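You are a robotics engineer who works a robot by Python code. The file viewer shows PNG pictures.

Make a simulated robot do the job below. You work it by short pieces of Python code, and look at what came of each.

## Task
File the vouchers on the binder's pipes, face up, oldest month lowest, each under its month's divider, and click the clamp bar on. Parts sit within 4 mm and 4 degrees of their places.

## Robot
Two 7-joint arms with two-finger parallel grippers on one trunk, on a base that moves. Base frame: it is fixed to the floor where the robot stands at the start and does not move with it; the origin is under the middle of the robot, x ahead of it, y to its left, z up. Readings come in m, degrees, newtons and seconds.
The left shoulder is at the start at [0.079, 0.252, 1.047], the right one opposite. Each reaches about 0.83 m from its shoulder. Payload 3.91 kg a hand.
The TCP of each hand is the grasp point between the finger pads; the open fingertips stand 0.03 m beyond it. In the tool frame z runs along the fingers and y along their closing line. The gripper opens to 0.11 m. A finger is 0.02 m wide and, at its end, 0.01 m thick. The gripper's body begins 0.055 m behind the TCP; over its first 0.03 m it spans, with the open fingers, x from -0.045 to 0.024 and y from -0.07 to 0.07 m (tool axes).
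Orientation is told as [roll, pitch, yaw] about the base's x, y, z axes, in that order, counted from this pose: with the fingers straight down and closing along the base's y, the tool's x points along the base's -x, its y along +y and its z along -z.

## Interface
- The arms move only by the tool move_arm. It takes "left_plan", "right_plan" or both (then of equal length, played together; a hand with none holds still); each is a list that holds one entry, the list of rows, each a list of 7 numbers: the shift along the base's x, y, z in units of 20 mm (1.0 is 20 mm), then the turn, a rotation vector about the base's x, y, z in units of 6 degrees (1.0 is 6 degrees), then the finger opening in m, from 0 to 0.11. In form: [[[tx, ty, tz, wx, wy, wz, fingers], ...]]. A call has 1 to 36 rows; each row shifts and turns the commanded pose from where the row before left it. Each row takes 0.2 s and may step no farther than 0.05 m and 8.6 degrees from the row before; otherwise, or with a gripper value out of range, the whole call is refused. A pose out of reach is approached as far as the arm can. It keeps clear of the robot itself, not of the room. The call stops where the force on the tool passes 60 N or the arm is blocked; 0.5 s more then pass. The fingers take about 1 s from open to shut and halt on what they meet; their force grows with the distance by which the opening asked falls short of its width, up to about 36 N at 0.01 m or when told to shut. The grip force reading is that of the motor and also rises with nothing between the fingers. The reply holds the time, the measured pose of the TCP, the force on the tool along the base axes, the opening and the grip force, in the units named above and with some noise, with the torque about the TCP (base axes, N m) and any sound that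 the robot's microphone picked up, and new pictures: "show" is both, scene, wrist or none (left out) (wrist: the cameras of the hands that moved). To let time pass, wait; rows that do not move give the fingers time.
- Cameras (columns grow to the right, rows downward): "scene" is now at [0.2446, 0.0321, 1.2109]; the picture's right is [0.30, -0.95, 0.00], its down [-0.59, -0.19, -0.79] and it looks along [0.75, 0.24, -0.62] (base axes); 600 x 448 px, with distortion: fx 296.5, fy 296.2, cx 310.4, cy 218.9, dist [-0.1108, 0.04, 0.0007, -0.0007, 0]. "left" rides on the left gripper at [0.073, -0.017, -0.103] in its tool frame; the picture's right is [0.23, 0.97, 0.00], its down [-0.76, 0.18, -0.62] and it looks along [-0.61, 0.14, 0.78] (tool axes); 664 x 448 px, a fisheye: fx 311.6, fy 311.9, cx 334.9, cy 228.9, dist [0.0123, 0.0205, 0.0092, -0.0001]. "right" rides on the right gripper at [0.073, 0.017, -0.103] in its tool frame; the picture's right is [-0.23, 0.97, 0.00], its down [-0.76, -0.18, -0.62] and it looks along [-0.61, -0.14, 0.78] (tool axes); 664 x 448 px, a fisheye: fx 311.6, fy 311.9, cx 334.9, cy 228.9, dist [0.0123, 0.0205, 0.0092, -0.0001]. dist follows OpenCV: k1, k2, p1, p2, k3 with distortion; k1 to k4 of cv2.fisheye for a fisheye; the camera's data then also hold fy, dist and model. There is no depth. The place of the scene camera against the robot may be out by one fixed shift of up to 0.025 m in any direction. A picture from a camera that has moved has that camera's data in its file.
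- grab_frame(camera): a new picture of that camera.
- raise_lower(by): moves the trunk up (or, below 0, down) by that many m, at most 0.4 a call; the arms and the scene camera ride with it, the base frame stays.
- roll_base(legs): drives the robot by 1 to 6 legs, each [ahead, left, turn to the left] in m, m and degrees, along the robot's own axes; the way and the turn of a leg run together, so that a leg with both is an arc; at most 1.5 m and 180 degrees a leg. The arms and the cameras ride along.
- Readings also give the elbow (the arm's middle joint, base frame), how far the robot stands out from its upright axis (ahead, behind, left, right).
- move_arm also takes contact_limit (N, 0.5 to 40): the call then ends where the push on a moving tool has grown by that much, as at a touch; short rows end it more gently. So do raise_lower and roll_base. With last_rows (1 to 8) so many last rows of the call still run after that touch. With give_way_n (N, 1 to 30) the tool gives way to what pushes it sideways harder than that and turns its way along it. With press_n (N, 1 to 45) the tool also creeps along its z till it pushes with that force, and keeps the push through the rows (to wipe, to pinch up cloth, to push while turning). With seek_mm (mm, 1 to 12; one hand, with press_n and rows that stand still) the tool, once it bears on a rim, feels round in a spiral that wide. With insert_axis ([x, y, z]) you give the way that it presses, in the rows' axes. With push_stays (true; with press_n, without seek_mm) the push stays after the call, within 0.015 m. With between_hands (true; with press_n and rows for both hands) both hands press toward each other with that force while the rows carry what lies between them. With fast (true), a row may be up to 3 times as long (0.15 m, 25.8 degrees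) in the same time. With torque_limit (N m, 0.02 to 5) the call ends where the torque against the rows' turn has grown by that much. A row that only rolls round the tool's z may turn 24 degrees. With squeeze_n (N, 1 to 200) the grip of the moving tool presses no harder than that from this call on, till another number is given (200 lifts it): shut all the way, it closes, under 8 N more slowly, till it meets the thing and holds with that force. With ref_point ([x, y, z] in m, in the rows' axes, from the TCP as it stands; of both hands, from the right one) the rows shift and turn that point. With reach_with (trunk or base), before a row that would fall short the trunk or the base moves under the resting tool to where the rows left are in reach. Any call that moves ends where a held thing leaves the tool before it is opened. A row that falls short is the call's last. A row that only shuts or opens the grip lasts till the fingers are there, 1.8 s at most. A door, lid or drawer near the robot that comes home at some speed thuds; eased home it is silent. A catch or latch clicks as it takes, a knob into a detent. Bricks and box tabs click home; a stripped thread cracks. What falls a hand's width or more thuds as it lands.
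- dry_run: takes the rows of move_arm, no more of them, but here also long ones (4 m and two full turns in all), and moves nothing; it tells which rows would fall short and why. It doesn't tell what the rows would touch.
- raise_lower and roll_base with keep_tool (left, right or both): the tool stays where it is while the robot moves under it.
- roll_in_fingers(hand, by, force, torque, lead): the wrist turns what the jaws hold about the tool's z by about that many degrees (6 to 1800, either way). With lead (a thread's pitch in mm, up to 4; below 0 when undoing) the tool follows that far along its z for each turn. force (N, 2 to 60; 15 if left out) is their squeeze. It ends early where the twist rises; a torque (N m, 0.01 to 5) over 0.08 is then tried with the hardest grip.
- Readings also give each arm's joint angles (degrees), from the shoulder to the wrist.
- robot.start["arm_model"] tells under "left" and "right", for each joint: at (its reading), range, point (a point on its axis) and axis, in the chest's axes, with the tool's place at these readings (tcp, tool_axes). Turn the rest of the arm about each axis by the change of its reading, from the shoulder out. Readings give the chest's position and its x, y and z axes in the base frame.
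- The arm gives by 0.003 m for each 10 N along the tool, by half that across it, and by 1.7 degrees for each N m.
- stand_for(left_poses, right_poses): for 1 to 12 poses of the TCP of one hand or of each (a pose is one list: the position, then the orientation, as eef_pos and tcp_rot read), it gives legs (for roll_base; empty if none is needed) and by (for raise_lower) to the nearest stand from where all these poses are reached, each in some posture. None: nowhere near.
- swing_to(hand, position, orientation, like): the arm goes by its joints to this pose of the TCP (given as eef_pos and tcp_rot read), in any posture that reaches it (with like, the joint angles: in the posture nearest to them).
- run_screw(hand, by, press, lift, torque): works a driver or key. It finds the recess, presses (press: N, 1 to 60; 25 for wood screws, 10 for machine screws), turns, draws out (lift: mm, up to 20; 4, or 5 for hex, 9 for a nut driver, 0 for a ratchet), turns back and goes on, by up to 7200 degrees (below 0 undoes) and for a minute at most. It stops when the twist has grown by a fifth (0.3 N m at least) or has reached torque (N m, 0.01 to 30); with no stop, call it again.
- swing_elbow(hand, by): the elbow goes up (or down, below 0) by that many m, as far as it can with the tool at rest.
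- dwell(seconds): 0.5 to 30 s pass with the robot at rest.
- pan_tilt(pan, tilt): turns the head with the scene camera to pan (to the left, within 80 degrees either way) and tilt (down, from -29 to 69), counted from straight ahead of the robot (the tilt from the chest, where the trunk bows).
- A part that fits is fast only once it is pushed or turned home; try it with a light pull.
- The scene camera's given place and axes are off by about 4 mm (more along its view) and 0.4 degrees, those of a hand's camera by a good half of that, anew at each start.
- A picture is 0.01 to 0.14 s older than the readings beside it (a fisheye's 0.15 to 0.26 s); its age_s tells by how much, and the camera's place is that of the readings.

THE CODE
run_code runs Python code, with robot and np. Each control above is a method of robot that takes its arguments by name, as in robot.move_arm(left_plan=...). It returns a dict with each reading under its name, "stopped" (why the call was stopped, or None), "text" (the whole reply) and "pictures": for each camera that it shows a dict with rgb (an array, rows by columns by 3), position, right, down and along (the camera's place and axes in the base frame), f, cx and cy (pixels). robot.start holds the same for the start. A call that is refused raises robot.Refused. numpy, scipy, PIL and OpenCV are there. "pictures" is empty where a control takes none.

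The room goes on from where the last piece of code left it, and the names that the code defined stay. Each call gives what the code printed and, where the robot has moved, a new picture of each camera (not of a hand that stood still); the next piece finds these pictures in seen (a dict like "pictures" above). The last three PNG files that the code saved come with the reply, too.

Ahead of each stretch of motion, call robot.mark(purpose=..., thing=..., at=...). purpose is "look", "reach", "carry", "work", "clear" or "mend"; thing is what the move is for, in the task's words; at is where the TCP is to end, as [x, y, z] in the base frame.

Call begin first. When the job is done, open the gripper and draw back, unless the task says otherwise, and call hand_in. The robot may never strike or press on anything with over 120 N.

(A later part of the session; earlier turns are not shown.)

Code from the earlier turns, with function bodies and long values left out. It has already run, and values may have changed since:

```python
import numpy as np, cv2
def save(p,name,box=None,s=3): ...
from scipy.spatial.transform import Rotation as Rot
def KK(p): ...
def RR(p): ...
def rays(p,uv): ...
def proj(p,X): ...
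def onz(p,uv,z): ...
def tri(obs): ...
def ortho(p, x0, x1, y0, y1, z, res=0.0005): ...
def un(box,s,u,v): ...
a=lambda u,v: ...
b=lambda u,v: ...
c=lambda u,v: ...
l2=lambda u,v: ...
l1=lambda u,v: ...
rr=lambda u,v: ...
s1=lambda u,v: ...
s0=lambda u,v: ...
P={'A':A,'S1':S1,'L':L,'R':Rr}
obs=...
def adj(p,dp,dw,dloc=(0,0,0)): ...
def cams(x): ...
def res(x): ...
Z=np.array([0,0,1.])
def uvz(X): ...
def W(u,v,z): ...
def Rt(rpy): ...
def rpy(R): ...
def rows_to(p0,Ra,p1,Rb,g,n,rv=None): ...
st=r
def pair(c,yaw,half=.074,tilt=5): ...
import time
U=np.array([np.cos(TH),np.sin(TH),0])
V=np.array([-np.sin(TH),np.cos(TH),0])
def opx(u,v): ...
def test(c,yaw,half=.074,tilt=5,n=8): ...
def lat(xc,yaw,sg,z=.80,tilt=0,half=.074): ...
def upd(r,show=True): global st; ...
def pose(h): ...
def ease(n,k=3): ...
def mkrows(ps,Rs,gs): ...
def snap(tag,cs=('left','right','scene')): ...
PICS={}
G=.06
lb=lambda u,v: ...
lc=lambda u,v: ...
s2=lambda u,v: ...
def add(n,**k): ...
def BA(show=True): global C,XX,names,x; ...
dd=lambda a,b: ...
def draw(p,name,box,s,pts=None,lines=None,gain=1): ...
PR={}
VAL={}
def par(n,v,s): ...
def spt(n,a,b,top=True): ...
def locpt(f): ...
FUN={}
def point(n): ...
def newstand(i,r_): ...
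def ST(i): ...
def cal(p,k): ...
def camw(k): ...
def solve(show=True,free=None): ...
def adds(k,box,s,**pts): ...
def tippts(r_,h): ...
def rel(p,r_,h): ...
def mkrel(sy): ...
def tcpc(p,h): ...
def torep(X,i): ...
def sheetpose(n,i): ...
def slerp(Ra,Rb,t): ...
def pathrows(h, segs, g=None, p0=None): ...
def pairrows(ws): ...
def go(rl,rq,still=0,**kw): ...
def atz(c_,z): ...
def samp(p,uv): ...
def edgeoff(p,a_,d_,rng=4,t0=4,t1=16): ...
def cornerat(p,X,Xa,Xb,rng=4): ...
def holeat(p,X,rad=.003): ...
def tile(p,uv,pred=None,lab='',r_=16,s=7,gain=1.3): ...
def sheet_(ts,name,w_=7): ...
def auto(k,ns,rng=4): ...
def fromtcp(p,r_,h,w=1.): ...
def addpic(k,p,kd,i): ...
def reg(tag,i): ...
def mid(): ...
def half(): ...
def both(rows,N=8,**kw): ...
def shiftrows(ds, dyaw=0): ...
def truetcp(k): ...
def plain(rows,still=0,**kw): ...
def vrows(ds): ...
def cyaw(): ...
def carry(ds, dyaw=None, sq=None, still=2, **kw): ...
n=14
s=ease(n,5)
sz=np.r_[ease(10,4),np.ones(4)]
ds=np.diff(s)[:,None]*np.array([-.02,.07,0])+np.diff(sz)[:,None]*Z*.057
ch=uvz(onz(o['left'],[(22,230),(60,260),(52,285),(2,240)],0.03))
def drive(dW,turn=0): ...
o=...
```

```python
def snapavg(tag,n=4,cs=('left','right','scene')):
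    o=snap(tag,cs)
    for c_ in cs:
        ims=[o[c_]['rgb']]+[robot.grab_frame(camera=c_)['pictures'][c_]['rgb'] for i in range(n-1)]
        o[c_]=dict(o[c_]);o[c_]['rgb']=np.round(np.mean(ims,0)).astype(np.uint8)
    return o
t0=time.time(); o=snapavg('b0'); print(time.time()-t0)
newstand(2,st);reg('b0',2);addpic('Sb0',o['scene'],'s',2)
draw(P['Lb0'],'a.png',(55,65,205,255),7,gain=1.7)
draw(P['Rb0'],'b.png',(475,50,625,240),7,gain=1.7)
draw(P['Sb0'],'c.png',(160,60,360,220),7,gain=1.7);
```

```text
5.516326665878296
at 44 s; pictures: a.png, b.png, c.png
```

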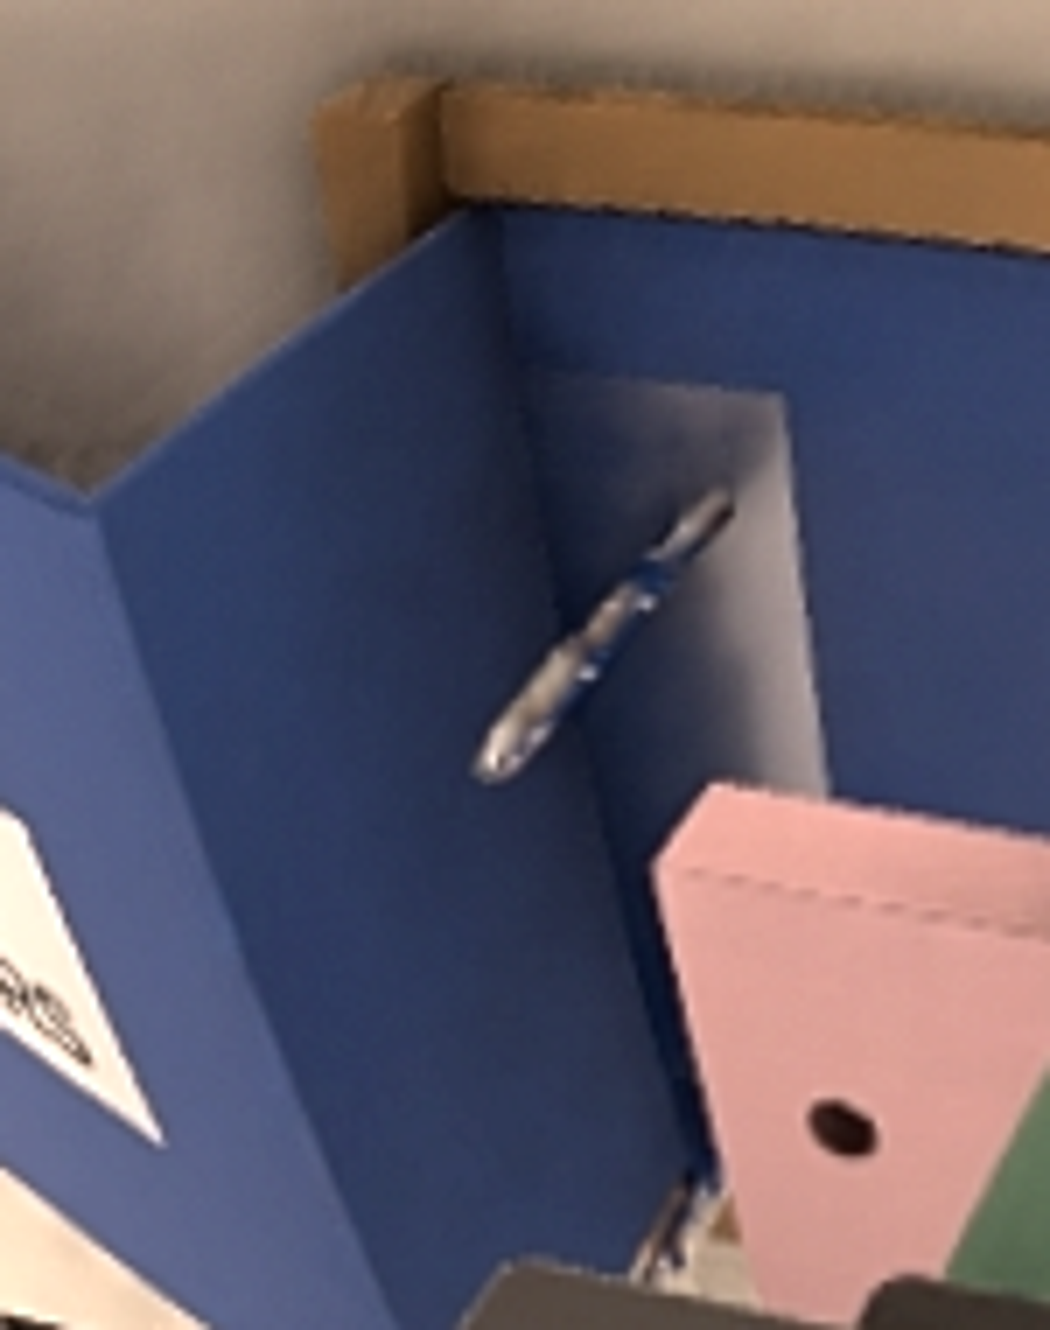

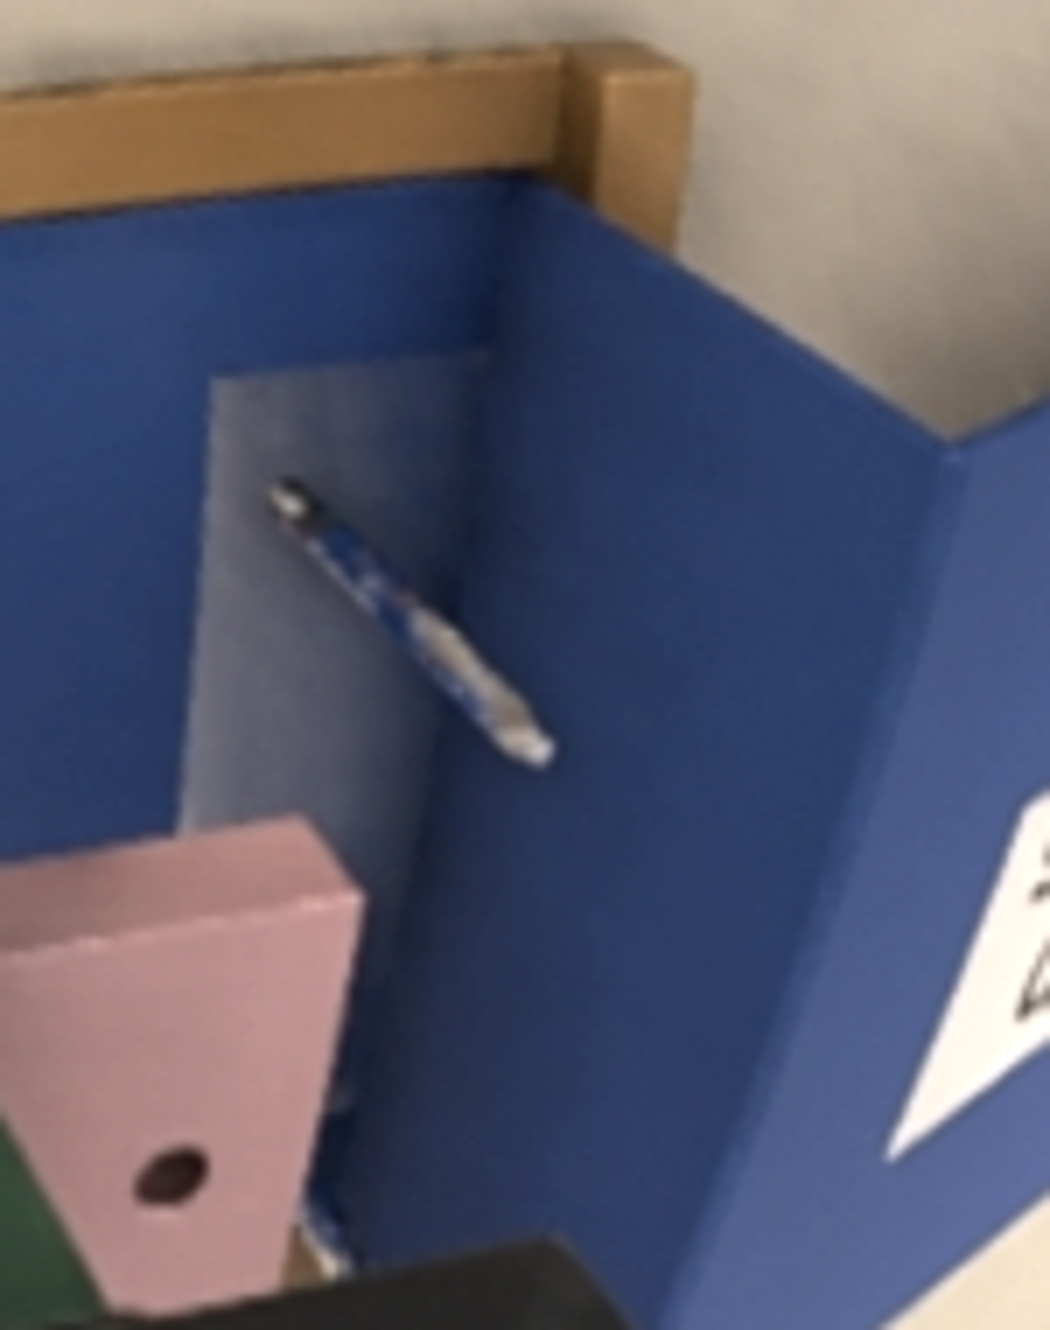

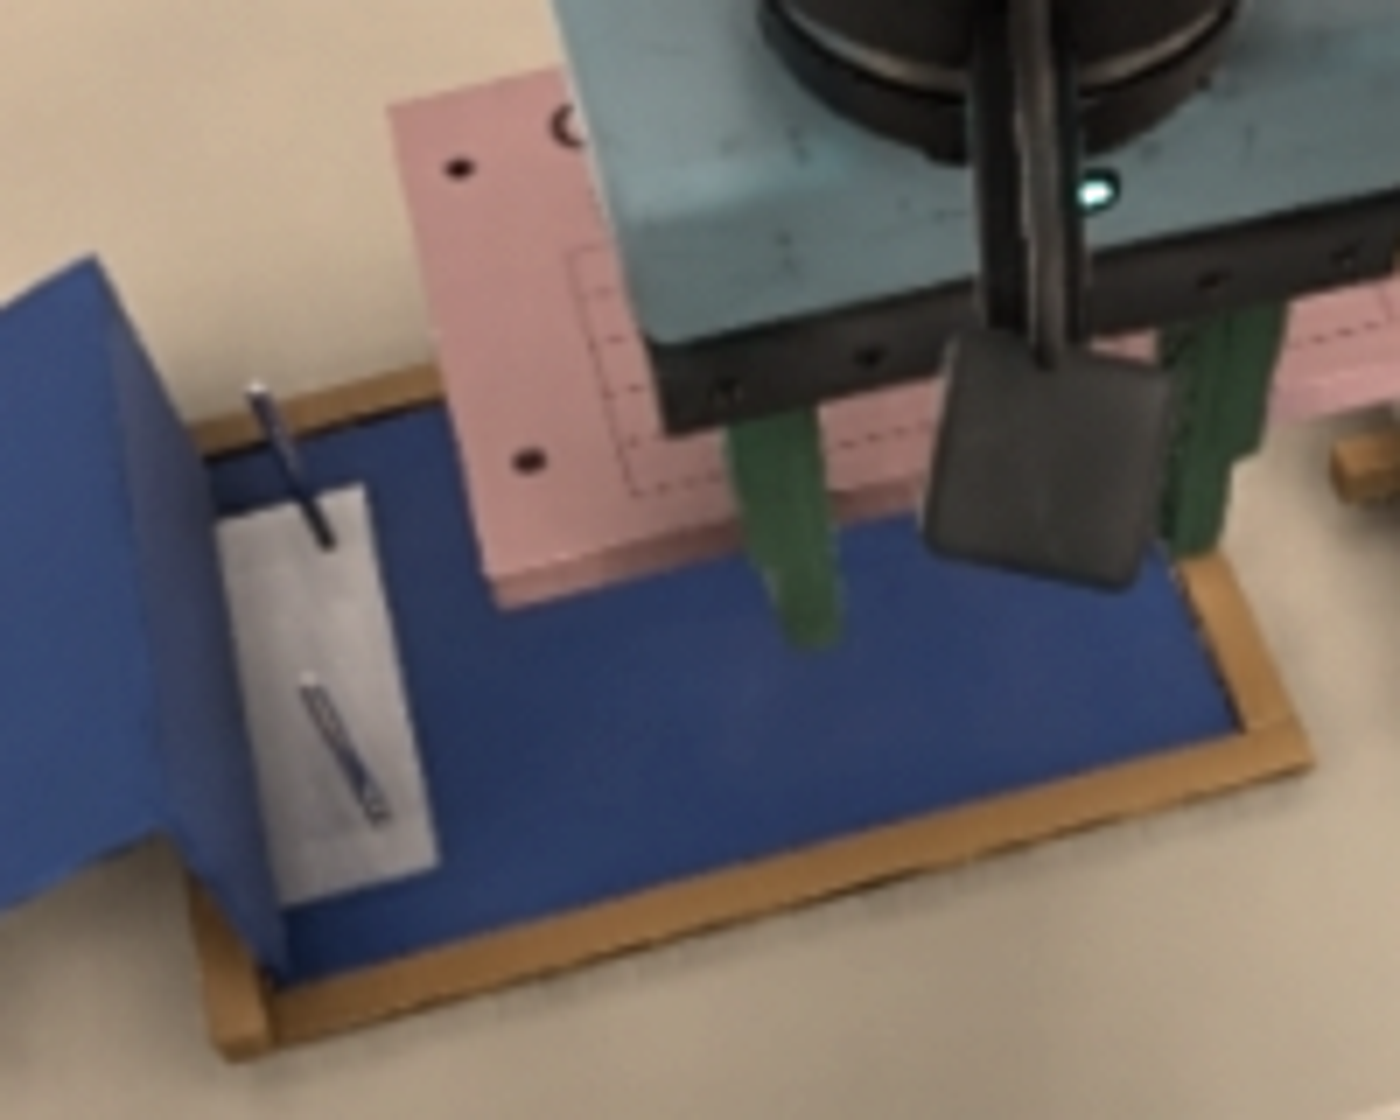

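```python
par('bin',[.697,.515,0],[.05,.05,10]);par('frm',[0,0,0],[.001,.001,.5])
def bpt(a_,b_,z_,fr=False):
    u,v,yw=VAL['bin']+(VAL['frm'] if fr else 0);c_,s_=np.cos(np.radians(yw)),np.sin(np.radians(yw))
    return W(u+a_*c_-b_*s_,v+a_*s_+b_*c_,z_)
par('ztip',[.835],.05);par('plate',[.055,-.012,.783],.02);par('spine',[.075,.02,.85],.03);par('frR',[.088,-.2,.783],.03);par('frL',[.088,.035,.79],.03)
for i,sg,nf in ((0,-1,'N'),(1,1,'F')):
    FUN['tip%d'%i]=lambda sg=sg:bpt(sg*VAL['dims'][2]/2,0,VAL['ztip'][0])
    FUN['base%d'%i]=lambda sg=sg:bpt(sg*VAL['dims'][2]/2,0,VAL['plate'][2])
    FUN['plate'+nf]=lambda sg=sg:bpt(*(VAL['plate']*[sg,1,1]))
    FUN['spine'+nf]=lambda sg=sg:bpt(*(VAL['spine']*[sg,1,1]))
    FUN['frame'+nf+'R']=lambda sg=sg:bpt(*(VAL['frR']*[sg,1,1]),True)
    FUN['frame'+nf+'L']=lambda sg=sg:bpt(*(VAL['frL']*[sg,1,1]),True)
for k in ('pt_frameNR','pt_frameFR'): PR.pop(k);VAL.pop(k)
MW=np.array([U,V,Z]).T
def held(tag,sheet,i,dz=-.022):
    # pose of the held sheet: middle of the hole line on its underside, rotation vector (deg) in table axes
    R,t=ST(i);m=uvz(R@mid()+t);yw=cyaw()-22.3+np.degrees(VAL['st%d'%i][2]);nm='H'+tag
    par(nm,[m[0]-.0786*np.sin(np.radians(yw)),m[1]+.0786,m[2]+dz,0,0,yw],[.02]*3+[5]*3)
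    def f(a_,b_,top):
        v=VAL[nm];d_=VAL['dims'];return MW@(v[:3]+Rot.from_rotvec(v[3:],degrees=True).apply([a_,b_-(d_[0]/2-d_[3]),VAL[sheet][3]*top]))
    for ft in ('h0','h1','NL','FL','NR','FR'):
        FUN[nm+ft]=lambda ft=ft:f(*locpt(ft),1);FUN[nm+ft+'b']=lambda ft=ft:f(*locpt(ft),0)
held('b0','pink',2)
adds('Lb0',(55,65),7,tip1=(490,767),base1=(717,507),plateF=(783,395),spineF=(90,494),labN=(163,1147),labF=(22,820),frameFL=(309,122),Hb0FL=(652,866),Hb0FLb=(710,782),Hb0h1=(843,1129))
adds('Rb0',(475,50),7,tip0=(537,751),base0=(290,497),plateN=(212,378),spineN=(950,441),labF=(887,1164),labN=(1026,805),frameNL=(694,68),Hb0NL=(364,895),Hb0NLb=(303,814),Hb0h0=(171,1176))
adds('Sb0',(160,60),7,tip1=(255,388),tip0=(308,680),base1=(327,543),base0=(381,820),plateF=(363,484),plateN=(439,863),frameNR=(1315,758),frameNL=(211,1050),Hb0FL=(387,106),Hb0NL=(486,578),Hb0NLb=(503,612),Hb0h1=(459,168),Hb0h0=(529,460))
SH=['cl','cr','dims','zr','bin','frm','ztip','plate','spine','frR','frL']
solve(show=SH+['st2','Hb0'])
sheet_(auto('Lb0','yellowh0 yellowh1 yellowFL yellowNL yellowNR novFR pFL Hb0FL Hb0FR Hb0h1',6)+auto('Rb0','novNL novNR novFR novh0 Hb0NL Hb0NR Hb0h0',5)+auto('Sb0','novh0 novh1 novFL novFR pFL pFR pNL'),'a.png')
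```

```text
cost 117.0612421226884 348
cl [ 0.0019 -0.0012  0.0011  0.0015 -0.0008 -0.0014] +- [0.0016 0.0013 0.0014 0.0009 0.001  0.0009]
cr [-0.0015 -0.0035  0.0022 -0.0004  0.0019  0.0019] +- [0.0019 0.0016 0.0014 0.0009 0.001  0.0009]
dims [0.181  0.1271 0.0797 0.0119] +- [0.0005 0.0003 0.0003 0.0001]
zr [0.7928] +- [0.0011]
st2 [-0.0007 -0.0048  0.0033] +- [0.0015 0.0032 0.0056]
bin [0.6942 0.5135 0.2813] +- [0.0017 0.0018 0.3639]
frm [-0.0005  0.      0.3913] +- [0.0002 0.001  0.1841]
ztip [0.8342] +- [0.0013]
plate [ 0.0553 -0.0103  0.7838] +- [0.0003 0.0003 0.0015]
spine [0.0754 0.0266 0.8484] +- [0.0033 0.0058 0.0054]
frR [ 0.0873 -0.1972  0.7837] +- [0.0007 0.0014 0.0015]
frL [0.0866 0.0423 0.79  ] +- [0.0006 0.0014 0.0018]
Hb0 [ 0.698   0.458   0.8635 -0.011  -0.5396 -0.5672] +- [0.0016 0.0017 0.0013 0.7447 0.2979 0.3808]
S1 0.35 {'frameNR': [0.7, 1.0]}
Lp4 0.48 {'gNL': [0.1, -0.9]}
at 44 s; pictures: a.png
```

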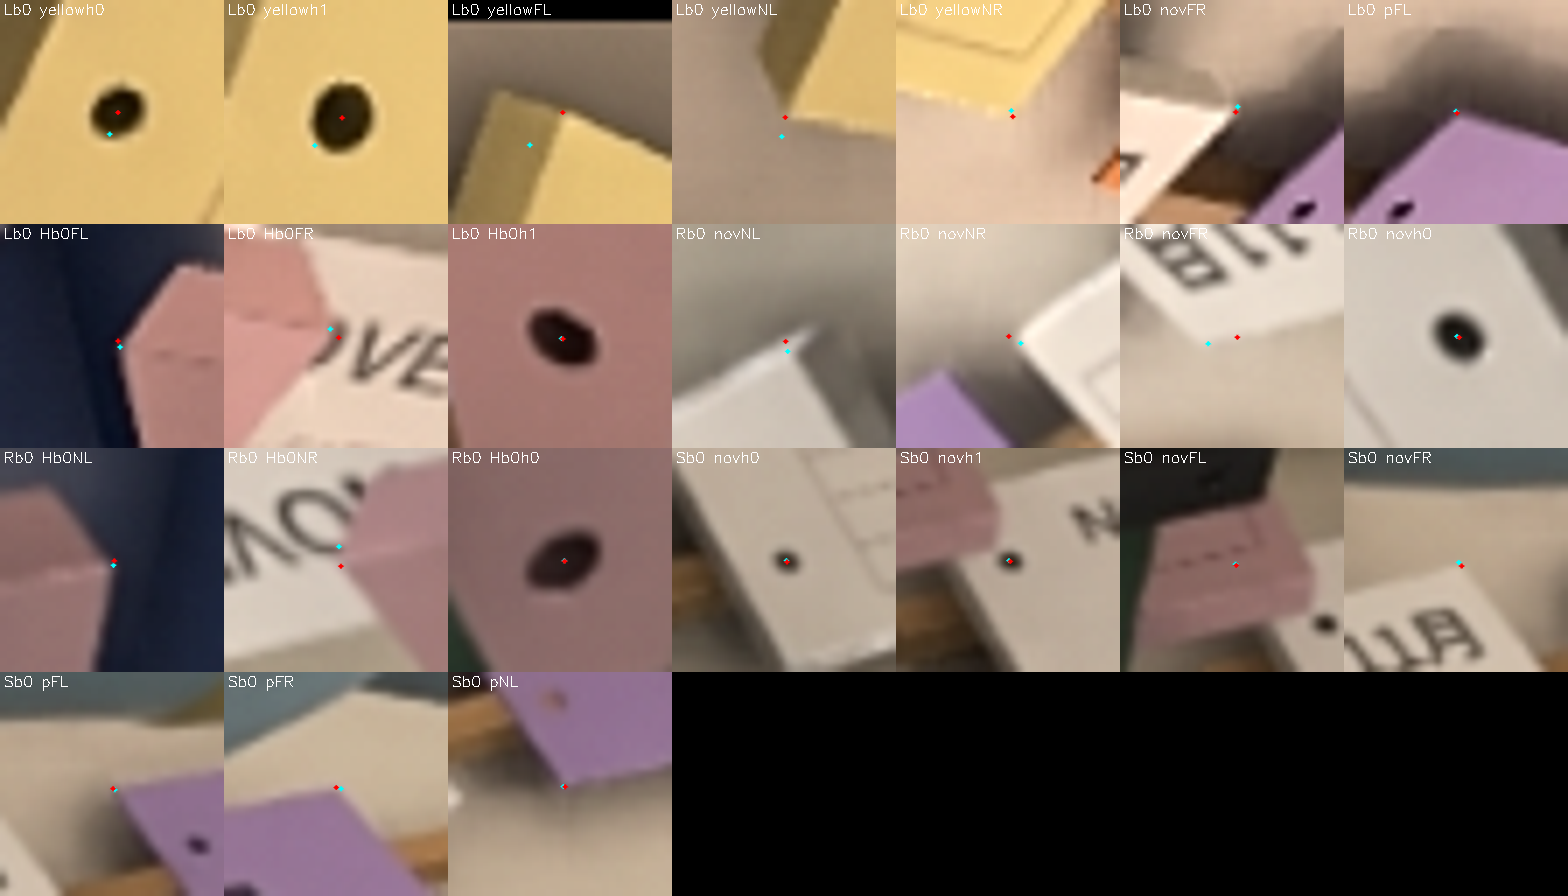

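```python
def rm(k,ns):
    for n in ns.split(): obs[n].pop(k,None)
rm('Lb0','Hb0FR');rm('Rb0','novNL novNR novFR Hb0NR');rm('Sb0','novFL')
TB=[]
def tiles(spec,name='a.png',w_=5,r_=14,s=10,gain=1.5):
    global TB,TW,TR,TS
    TB=[];ts=[];TW,TR,TS=w_,r_,s
    for k,ns in spec:
        p=camw(k)
        for n in ns.split():
            uv=proj(p,point(n))[0];m=np.round(uv).astype(int);bx=(m[0]-r_,m[1]-r_,m[0]+r_,m[1]+r_)
            im=draw(p,None,bx,s,[point(n)],gain=gain);cv2.putText(im,'%d %s %s'%(len(TB),k,n),(3,14),0,.5,(255,0,0),1)
            TB.append((k,n,bx));ts.append(im)
    sheet_(ts,name,w_)
def pick(*pts):
    for u,v in pts:
        sz=2*TR*TS;k,n,bx=TB[int(v//sz)*TW+int(u//sz)];add(n,**{k:un(bx,TS,u%sz,v%sz)})
solve(show=['st2','Hb0','bin'])
tiles([('Lb0','Hb0FR frameFR tip1 base1 spineF'),('Rb0','Hb0NR frameNR tip0 base0 spineN'),('Sb0','spineN spineF labN labF tip0')])
```

```text
cost 126.5931344577653 376
st2 [-0.0003 -0.0044  0.0023] +- [0.0013 0.002  0.0019]
bin [0.6947 0.5131 0.202 ] +- [0.0014 0.0015 0.2182]
Hb0 [ 0.6985  0.4576  0.8636 -1.4275 -0.5333 -0.6695] +- [0.0014 0.0013 0.0011 0.7831 0.2716 0.2355]
S1 0.35 {'frameNR': [0.7, 1.0]}
L 0.4 {'frameNR': [0.1, 0.9]}
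R2 0.39 {'yellowFR': [-0.9, 0.2]}
Lp4 0.49 {'gNL': [0.1, -0.9]}
at 44 s; pictures: a.png
```

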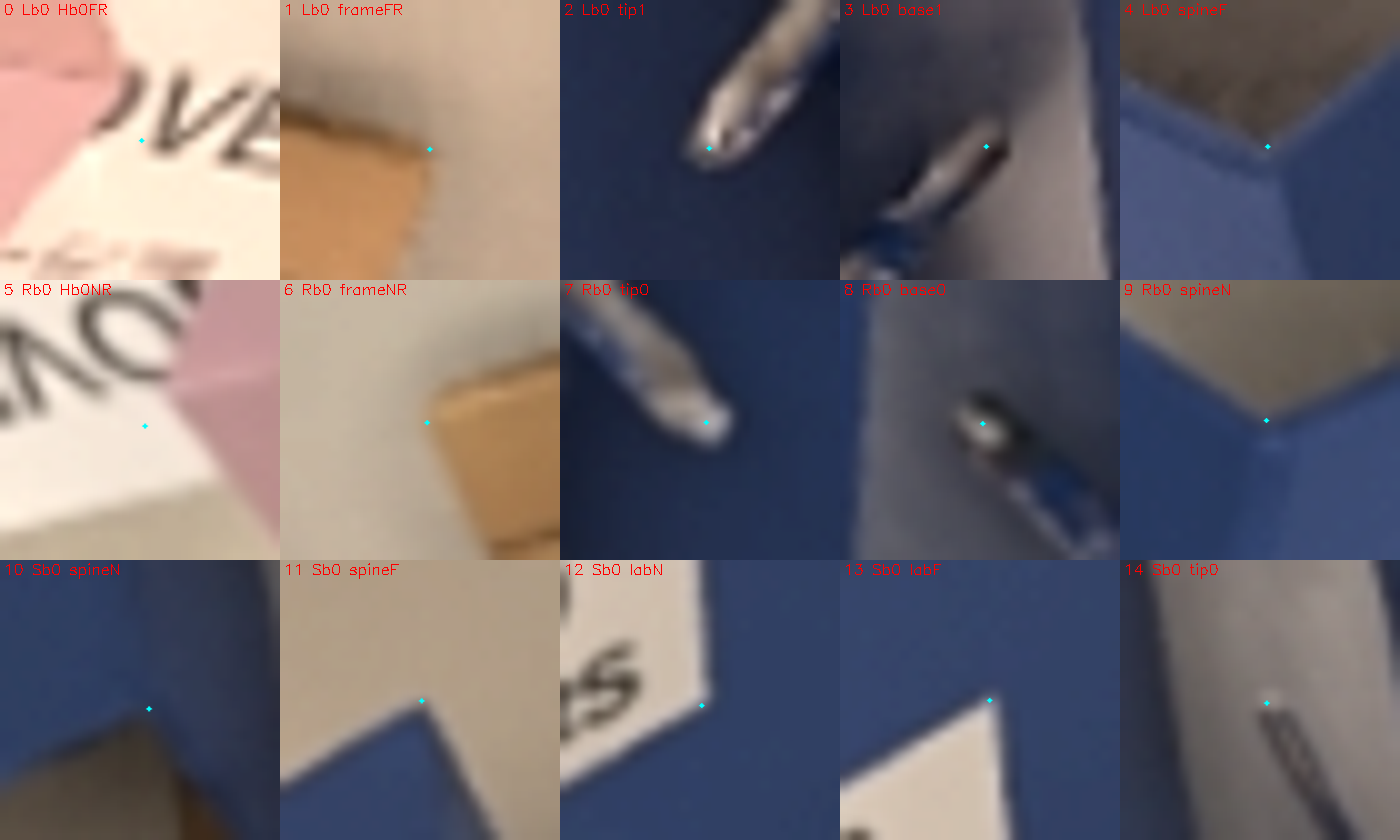

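```python
pick((126,80),(437,150),(163,392),(422,412),(712,702),(996,696),(147,714))
solve(show=SH+['st2','Hb0'])
def offs(tag):
    e0=uvz(point('tip0')-point('H'+tag+'h0b'));e1=uvz(point('tip1')-point('H'+tag+'h1b'))
    dy=np.degrees((e1[1]-e0[1])/.08);print('to tips mm',e0*1000,e1*1000,'dyaw',dy);return (e0+e1)/2,dy
offs('b0')
for k in ('Lb0','Rb0','Sb0'): print(k,VAL['n_'+k]*1000)
for k in ('Lb0','Rb0'): print(uvz(truetcp(k)[0]),rpy(truetcp(k)[1]))
```

```text
cost 134.29607485238057 390
cl [ 0.0015 -0.001   0.0007  0.0015 -0.0009 -0.0015] +- [0.0015 0.0013 0.0013 0.0009 0.001  0.0009]
cr [-0.0019 -0.0037  0.0027 -0.0005  0.0018  0.0018] +- [0.0017 0.0015 0.0013 0.0009 0.0009 0.0009]
dims [0.1811 0.1272 0.0797 0.0119] +- [0.0005 0.0003 0.0002 0.0001]
zr [0.7929] +- [0.0011]
st2 [-0.0003 -0.0044  0.0025] +- [0.0013 0.002  0.0018]
bin [0.6947 0.5132 0.2468] +- [0.0014 0.0014 0.1965]
frm [-0.0006  0.      0.2902] +- [0.0002 0.001  0.1462]
ztip [0.834] +- [0.0012]
plate [ 0.0552 -0.0103  0.7835] +- [0.0003 0.0003 0.0012]
spine [0.0752 0.0269 0.8478] +- [0.0005 0.0007 0.0013]
frR [ 0.0876 -0.197   0.7839] +- [0.0004 0.0012 0.0013]
frL [0.0864 0.0424 0.7896] +- [0.0005 0.0014 0.0017]
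Hb0 [ 0.6984  0.4578  0.8632 -0.2851 -0.2524 -0.4144] +- [0.0013 0.0013 0.0011 0.0977 0.1588 0.1485]
S1 0.35 {'frameNR': [0.5, 1.0]}
to tips mm [ -3.6319  54.9343 -29.0809] [ -3.6298  55.8534 -29.4335] dyaw 0.6582635105975301
Lb0 [-0.3566  0.835  -0.3264 -0.1864  0.0227  1.0162]
Rb0 [-0.1881 -0.6058  0.1626 -0.1549  0.4829  0.6368]
Sb0 [-0.2955 -0.4408  0.4343 -0.2107  0.1234  0.0044]
[0.7747 0.3791 0.8858] [  -0.1205   -6.0834 -158.1066]
[0.6232 0.3801 0.8845] [-0.0465 -5.9153 21.8832]
at 44 s; pictures: none, as the robot has not moved
```

```python
def align(tag,i,off=(0,0,0),n=8,still=1,**kw):
    e_,dy=offs(tag);d_=e_+np.array(off)+[.0786*np.radians(dy),0,0]
    dW=ST(i)[0].T@(MW@d_);s=np.diff(ease(n,4))
    return carry(s[:,None]*dW,s*dy,still=still,**kw)
align('b0',2,(0,-.028,.008),n=7)
o=snapavg('b1',3);reg('b1',2);addpic('Sb1',o['scene'],'s',2);held('b1','pink',2)
tiles([('Lb1','Hb1FL Hb1FR Hb1FLb frameFR tip1 base1 spineF plateF frameFL labN'),('Rb1','Hb1NL Hb1NR Hb1NLb frameNR tip0 base0 spineN plateN frameNL labF')])
```

```text
to tips mm [ -3.6319  54.9343 -29.0809] [ -3.6298  55.8534 -29.4335] dyaw 0.6582635105975301
t 45.8 stopped: None
left [0.5604, 0.6738, 0.8648] [0.0, -6.1, -157.8] uvz [0.7742 0.4108 0.8648] F [17.3  0.4 -1.2] T [ 0.02 -0.38 -0.17] g 0.0608 0.1
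right [0.4184, 0.6139, 0.8623] [-0.2, -6.0, 22.2] uvz [0.6201 0.4092 0.8623] F [-16.7  -1.9  -0.7] T [-0.02  0.38 -0.12] g 0.0611 0.3
   left joints allow a turn about the tool's z of: [250.0, -90.0]
   right joints allow a turn about the tool's z of: [280.0, -60.0]
   robot x, y, heading: [-0.0171, 0.5516, 0.1]
   chest position: [0.0466, 0.5518, 1.0582]
mid [0.6971 0.41   0.8636] half 0.07706857336164982
at 46 s; pictures: scene, right, left, a.png
```

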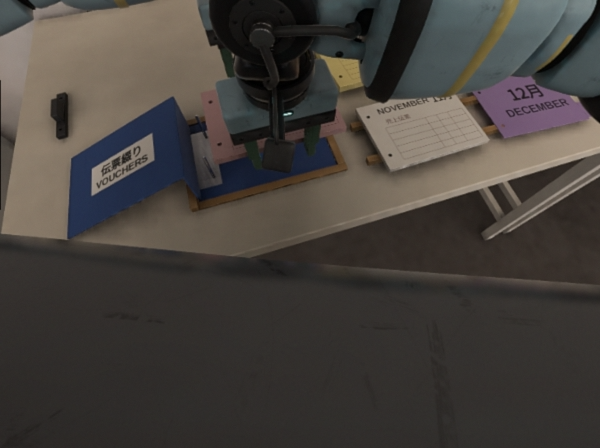

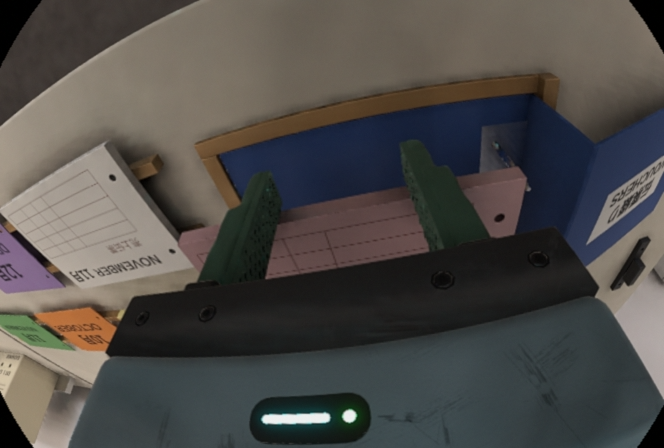

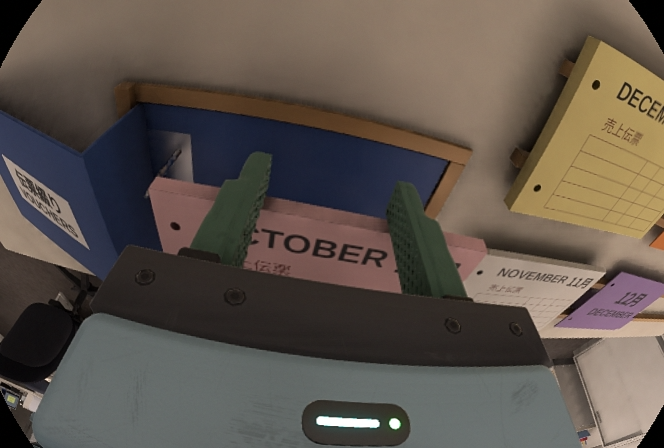

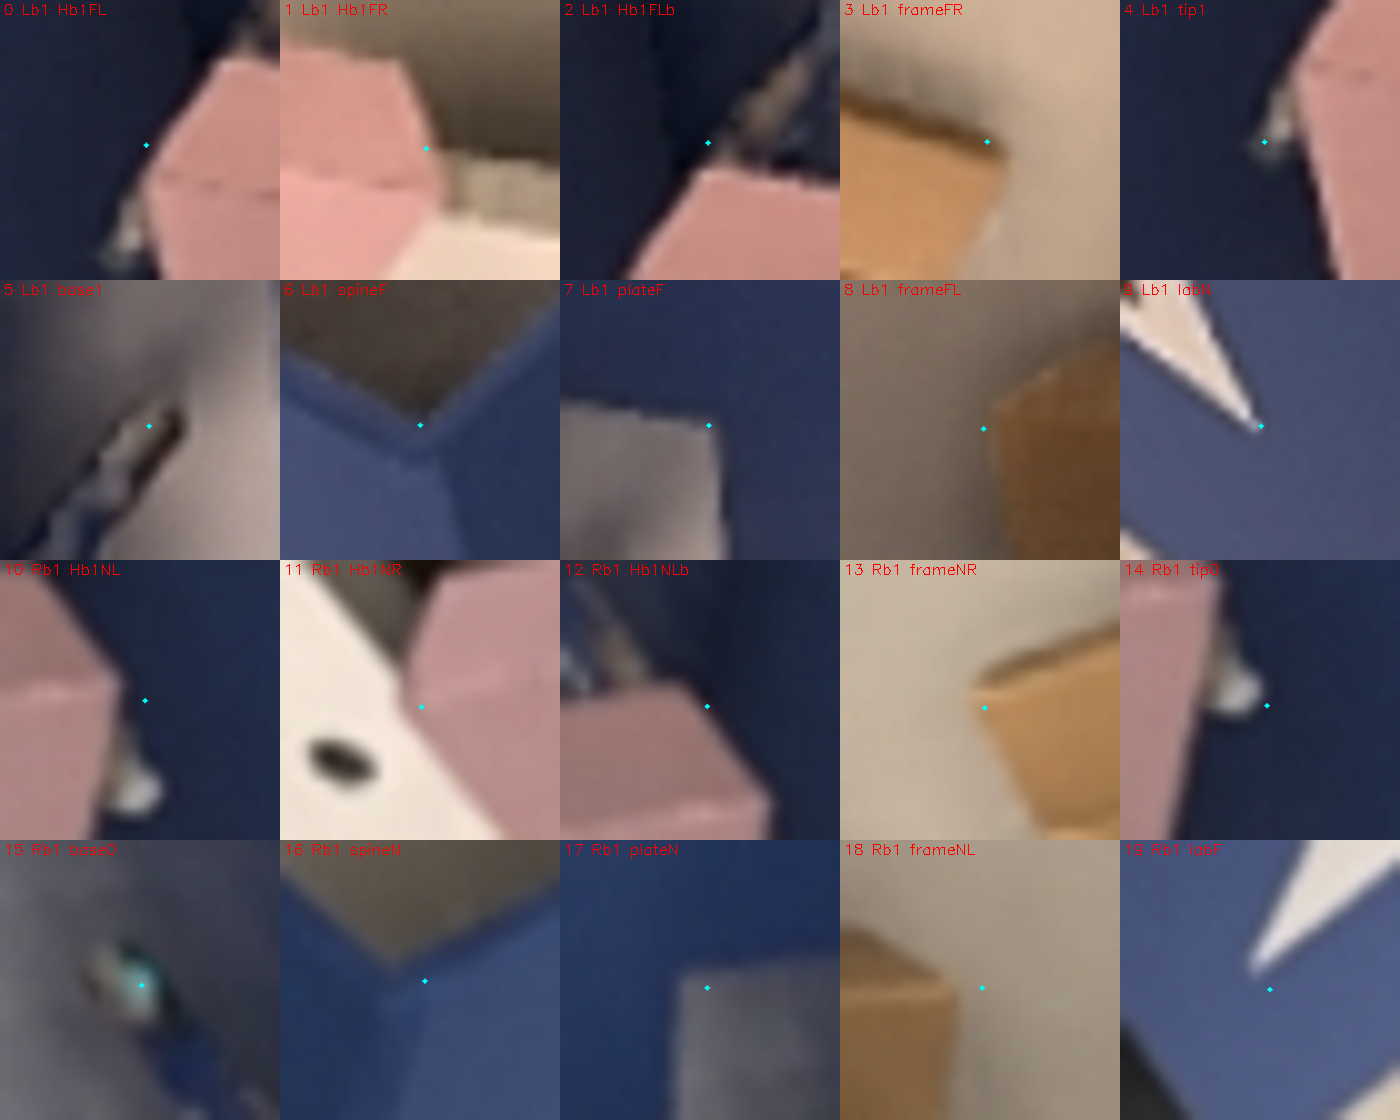

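```python
pick((143,177),(447,191),(504+201,169),(1007,156),(1268,147),(161,424),(421,430),(716,425),(988,404),(1264,434),(123,683),(397,700),(684,682),(970,695),(1238,693),(112,968),(393,973),(678,974),(959,988),(1248,978))
def track(k,ref,ns,r_=5,rng=5):
    p=camw(k);ts=[];sc=8
    for n in ns.split():
        n0=n
        if '<' in n: n,n0=n.split('<')
        uv0=np.array(obs[n0][ref]);pr_=proj(p,point(n))[0]
        g1=np.stack(np.meshgrid(*[np.arange(-r_*sc,r_*sc+1)/sc]*2),-1);g2=np.stack(np.meshgrid(*[np.arange(-(r_+rng)*sc,(r_+rng)*sc+1)/sc]*2),-1)
        m=cv2.matchTemplate(samp(p,pr_+g2).astype(np.float32),samp(P[ref],uv0+g1).astype(np.float32),cv2.TM_CCOEFF_NORMED)
        j,i=np.unravel_index(m.argmax(),m.shape);uv=pr_+np.array([i,j])/sc-rng
        ok=m.max()>.8 and 0<i<m.shape[0]-1 and 0<j<m.shape[0]-1
        if ok: add(n,**{k:tuple(uv)})
        ts.append(tile(p,uv,pr_,'%s %s %.2f%s'%(k,n,m.max(),'' if ok else ' NO')))
    return ts
ts=auto('Lb1','Hb1h1 yellowh0 yellowh1 yellowFL novh1')+auto('Rb1','Hb1h0 novh0 novh1')+auto('Sb1','Hb1h0 Hb1h1 Hb1FL novh0 novh1')+track('Sb1','Sb0','labN labF spineN plateN frameNR frameNL base0 tip1',3,3)
sheet_(ts,'a.png')
solve(show=SH+['st2','Hb0','Hb1']);offs('b0');offs('b1')
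```

```text
cost 166.08024632964737 472
cl [ 0.0011 -0.0011  0.0009  0.0016 -0.0011 -0.0013] +- [0.0013 0.0012 0.0013 0.0008 0.001  0.0009]
cr [-0.0024 -0.0032  0.0025 -0.0005  0.0019  0.0019] +- [0.0016 0.0014 0.0013 0.0008 0.0009 0.0009]
dims [0.1811 0.1271 0.0797 0.0119] +- [0.0005 0.0003 0.0002 0.0001]
zr [0.7927] +- [0.0011]
st2 [-0.0006 -0.0043  0.0031] +- [0.0012 0.0019 0.0018]
bin [0.6947 0.5132 0.3026] +- [0.0013 0.0014 0.1675]
frm [-0.0002  0.      0.1114] +- [0.0002 0.001  0.1082]
ztip [0.834] +- [0.0011]
plate [ 0.0551 -0.0102  0.7832] +- [0.0002 0.0002 0.0012]
spine [0.0746 0.0277 0.8471] +- [0.0004 0.0006 0.0012]
frR [ 0.0874 -0.1971  0.7839] +- [0.0003 0.0012 0.0012]
frL [0.0867 0.0423 0.7896] +- [0.0005 0.0012 0.0015]
Hb0 [ 0.6984  0.4577  0.8631 -0.296  -0.2995 -0.4135] +- [0.0013 0.0013 0.0011 0.0906 0.1515 0.1455]
Hb1 [ 0.6946  0.4861  0.8423 -0.2954 -0.3034  0.1025] +- [0.0013 0.0013 0.0011 0.0933 0.1458 0.1478]
A 0.31 {'frameNR': [-1.0, 0.8]}
S1 0.34 {'frameNR': [0.5, 1.0]}
Lp4 0.49 {'gNL': [0.1, -0.9]}
Lb0 0.3 {'frameFL': [0.3, -0.9]}
Lb1 0.25 {'frameFL': [0.1, 1.0]}
to tips mm [ -3.7274  54.9231 -28.9057] [ -3.7254  55.9183 -29.3238] dyaw 0.7127525385341811
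to tips mm [ 0.0943 26.8829 -8.0761] [ 0.0944 27.1601 -8.4978] dyaw 0.19854558914508946
at 46 s; pictures: a.png
```

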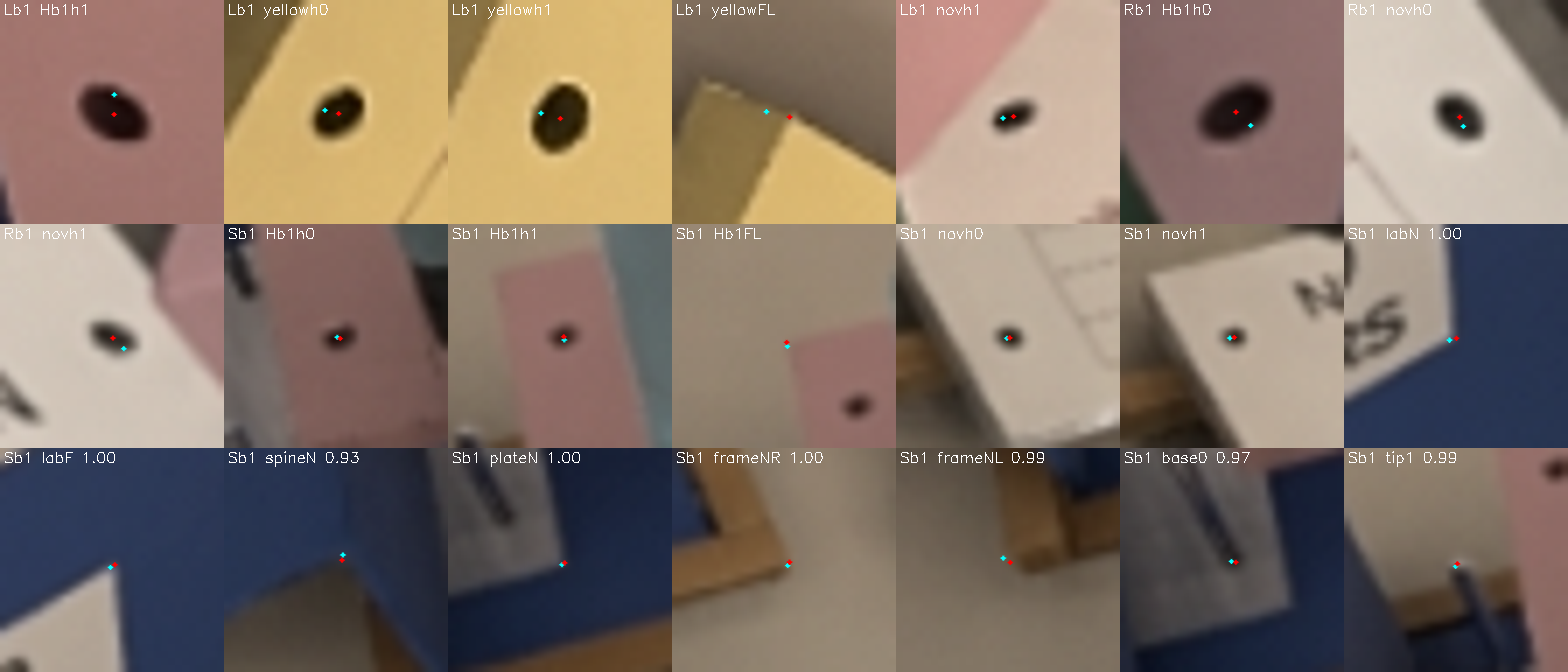

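```python
align('b1',2,(0,-.0003,.004),n=7)
o=snapavg('b2',3);reg('b2',2);addpic('Sb2',o['scene'],'s',2);held('b2','pink',2)
VAL['Hb2'][3:5]=VAL['Hb1'][3:5]
ts=auto('Lb2','Hb2h1 yellowh0 yellowh1 novh1')+auto('Rb2','Hb2h0 novh0 novh1')+auto('Sb2','Hb2h0 Hb2h1 Hb2FL novh0')
loc=lambda t:[k for k in ('n_L'+t,'n_R'+t,'n_S'+t,'H'+t) if k in VAL]
solve(show=['Hb2'],free=loc('b2'))
ts+=track('Sb2','Sb1','labN labF spineN plateN frameNR frameNL base0',3,3)
ts+=track('Lb2','Lb1','Hb2FL<Hb1FL Hb2FR<Hb1FR Hb2FLb<Hb1FLb frameFR base1 spineF plateF labN')+track('Rb2','Rb1','Hb2NL<Hb1NL Hb2NR<Hb1NR Hb2NLb<Hb1NLb frameNR base0 spineN plateN frameNL labF')
sheet_(ts,'a.png')
solve(show=['bin','ztip','Hb2']);offs('b2')
```

```text
to tips mm [ 0.0943 26.8829 -8.0761] [ 0.0944 27.1601 -8.4978] dyaw 0.19854558914508946
t 47.5 stopped: None
left [0.5498, 0.6973, 0.8607] [0.1, -6.1, -157.7] uvz [0.7733 0.4365 0.8607] F [13.8  0.6 -1.1] T [ 0.07 -0.33 -0.12] g 0.0608 0.5
right [0.4098, 0.6382, 0.8594] [-0.1, -6.1, 22.3] uvz [0.6213 0.435  0.8594] F [-13.6  -1.3  -1. ] T [-0.1   0.27 -0.1 ] g 0.0611 0.4
   left joints allow a turn about the tool's z of: [250.0, -90.0]
   right joints allow a turn about the tool's z of: [280.0, -60.0]
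   robot x, y, heading: [-0.0171, 0.5516, 0.1]
   chest position: [0.0466, 0.5518, 1.0583]
mid [0.6973 0.4357 0.86  ] half 0.07598437339348137
cost 178.39858363446655 494
Hb2 [ 0.6957  0.5158  0.8389 23.6453 -1.2082  1.5469] +- [0.0009 0.0013 0.0007 7.7384 1.0097 0.5018]
A 0.31 {'frameNR': [-1.0, 0.8]}
S1 0.34 {'frameNR': [0.5, 1.0]}
Lp4 0.49 {'gNL': [0.1, -0.9]}
Lb0 0.3 {'frameFL': [0.3, -0.9]}
Lb1 0.25 {'frameFL': [0.1, 1.0]}
Sb2 1.38 {'Hb2FL': [3.9, 0.6]}
cost 220.1646317143829 524
bin [0.6947 0.5132 0.3299] +- [0.0013 0.0014 0.1597]
ztip [0.834] +- [0.0011]
Hb2 [ 0.696   0.5158  0.8385 23.7761 -1.2182  0.4543] +- [0.0015 0.0018 0.0012 7.1161 0.7659 0.4107]
A 0.32 {'frameNR': [-1.1, 0.8]}
S1 0.34 {'frameNR': [0.4, 0.9]}
Lp4 0.49 {'gNL': [0.1, -0.9]}
Lb1 0.25 {'frameFL': [0.2, 1.2]}
Sb2 1.14 {'Hb2FL': [5.1, 0.6]}
to tips mm [-1.3222 -2.6501 -3.6615] [-1.3034 -2.4587 -5.4358] dyaw 0.13704587850912006
at 48 s; pictures: scene, right, left, a.png
```

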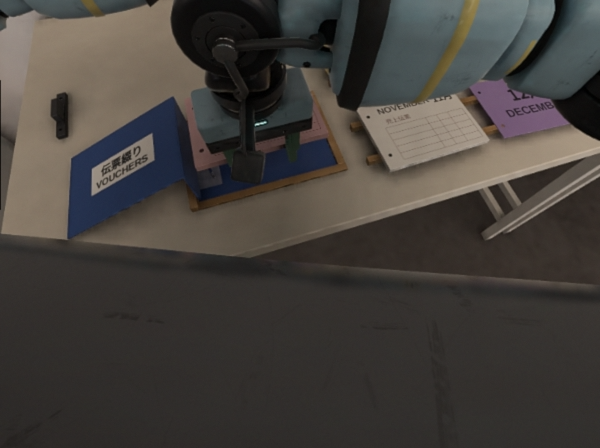

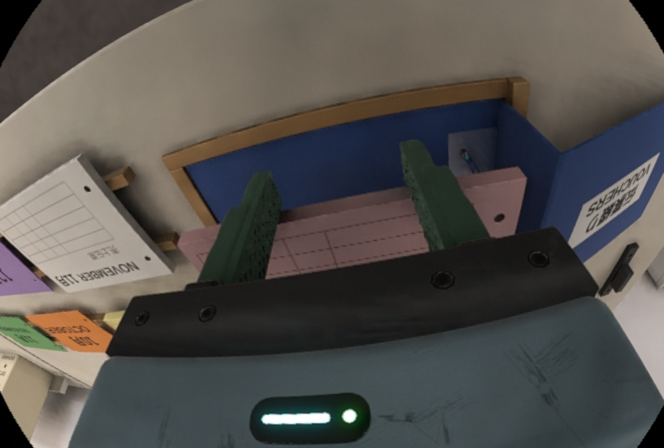

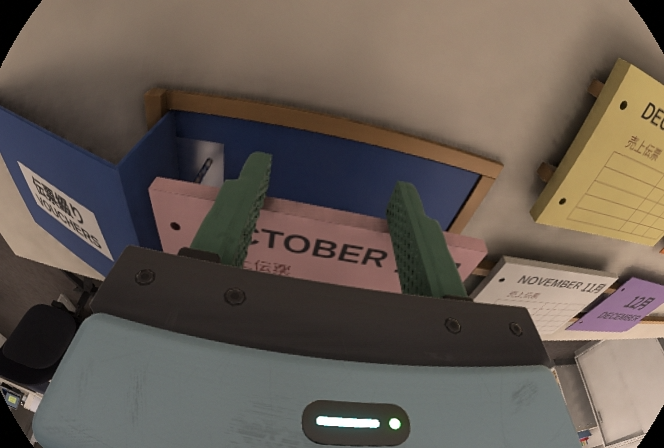

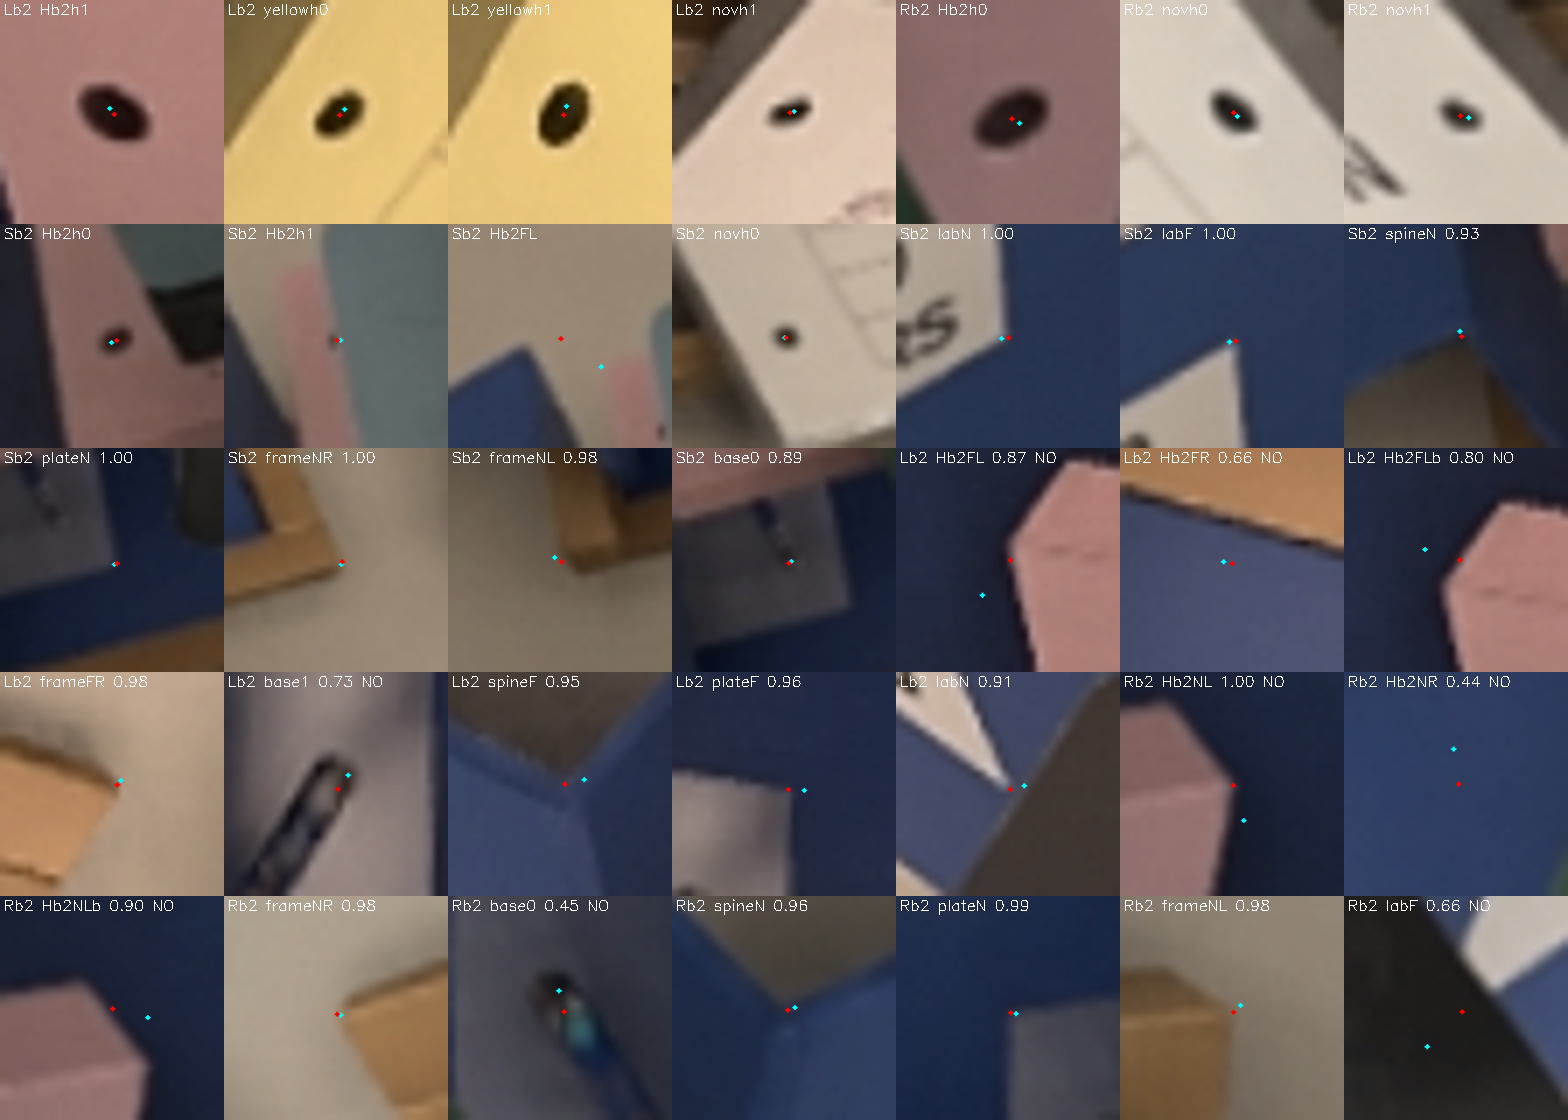

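```python
rm('Sb2','Hb2FL Hb2h1');VAL['Hb2']=PR['Hb2'][0].copy();PR['Hb2'][1][3:5]=.7
solve(show=['Hb2'],free=loc('b2'))
ts=track('Lb2','Lb1','Hb2FL<Hb1FL Hb2FR<Hb1FR Hb2FLb<Hb1FLb')+track('Rb2','Rb1','Hb2NL<Hb1NL Hb2NR<Hb1NR Hb2NLb<Hb1NLb')
sheet_(ts,'a.png')
solve(show=['bin','ztip','Hb2']);offs('b2')
tiles([('Lb2','Hb2FR base1 spineF plateF labN'),('Rb2','Hb2NR base0 spineN plateN labN')],'b.png',gain=2)
```

```text
cost 159.3992090009085 520
Hb2 [ 0.695   0.5117  0.8377  0.0004 -0.0915  0.338 ] +- [0.0006 0.0002 0.0002 0.7    0.6601 0.4345]
A 0.32 {'frameNR': [-1.1, 0.8]}
S1 0.34 {'frameNR': [0.4, 0.9]}
Lp4 0.49 {'gNL': [0.1, -0.9]}
Lb1 0.25 {'frameFL': [0.2, 1.2]}
cost 199.6603534179663 528
bin [0.6946 0.5133 0.26  ] +- [0.0013 0.0014 0.1593]
ztip [0.834] +- [0.0011]
Hb2 [0.6946 0.5117 0.8378 0.1991 0.5294 0.411 ] +- [0.0014 0.0014 0.0011 0.5445 0.5965 0.4278]
A 0.32 {'frameNR': [-1.1, 0.8]}
Lp4 0.49 {'gNL': [0.1, -0.9]}
Lb0 0.31 {'frameFL': [0.3, -0.9]}
Lb1 0.24 {'frameFL': [0.1, 1.1]}
Lb2 0.61 {'Hb2FL': [-1.4, 2.0]}
to tips mm [ 0.0066  1.7048 -4.1506] [ 0.0113  1.4936 -3.4156] dyaw -0.15127785158993595
at 48 s; pictures: a.png, b.png
```

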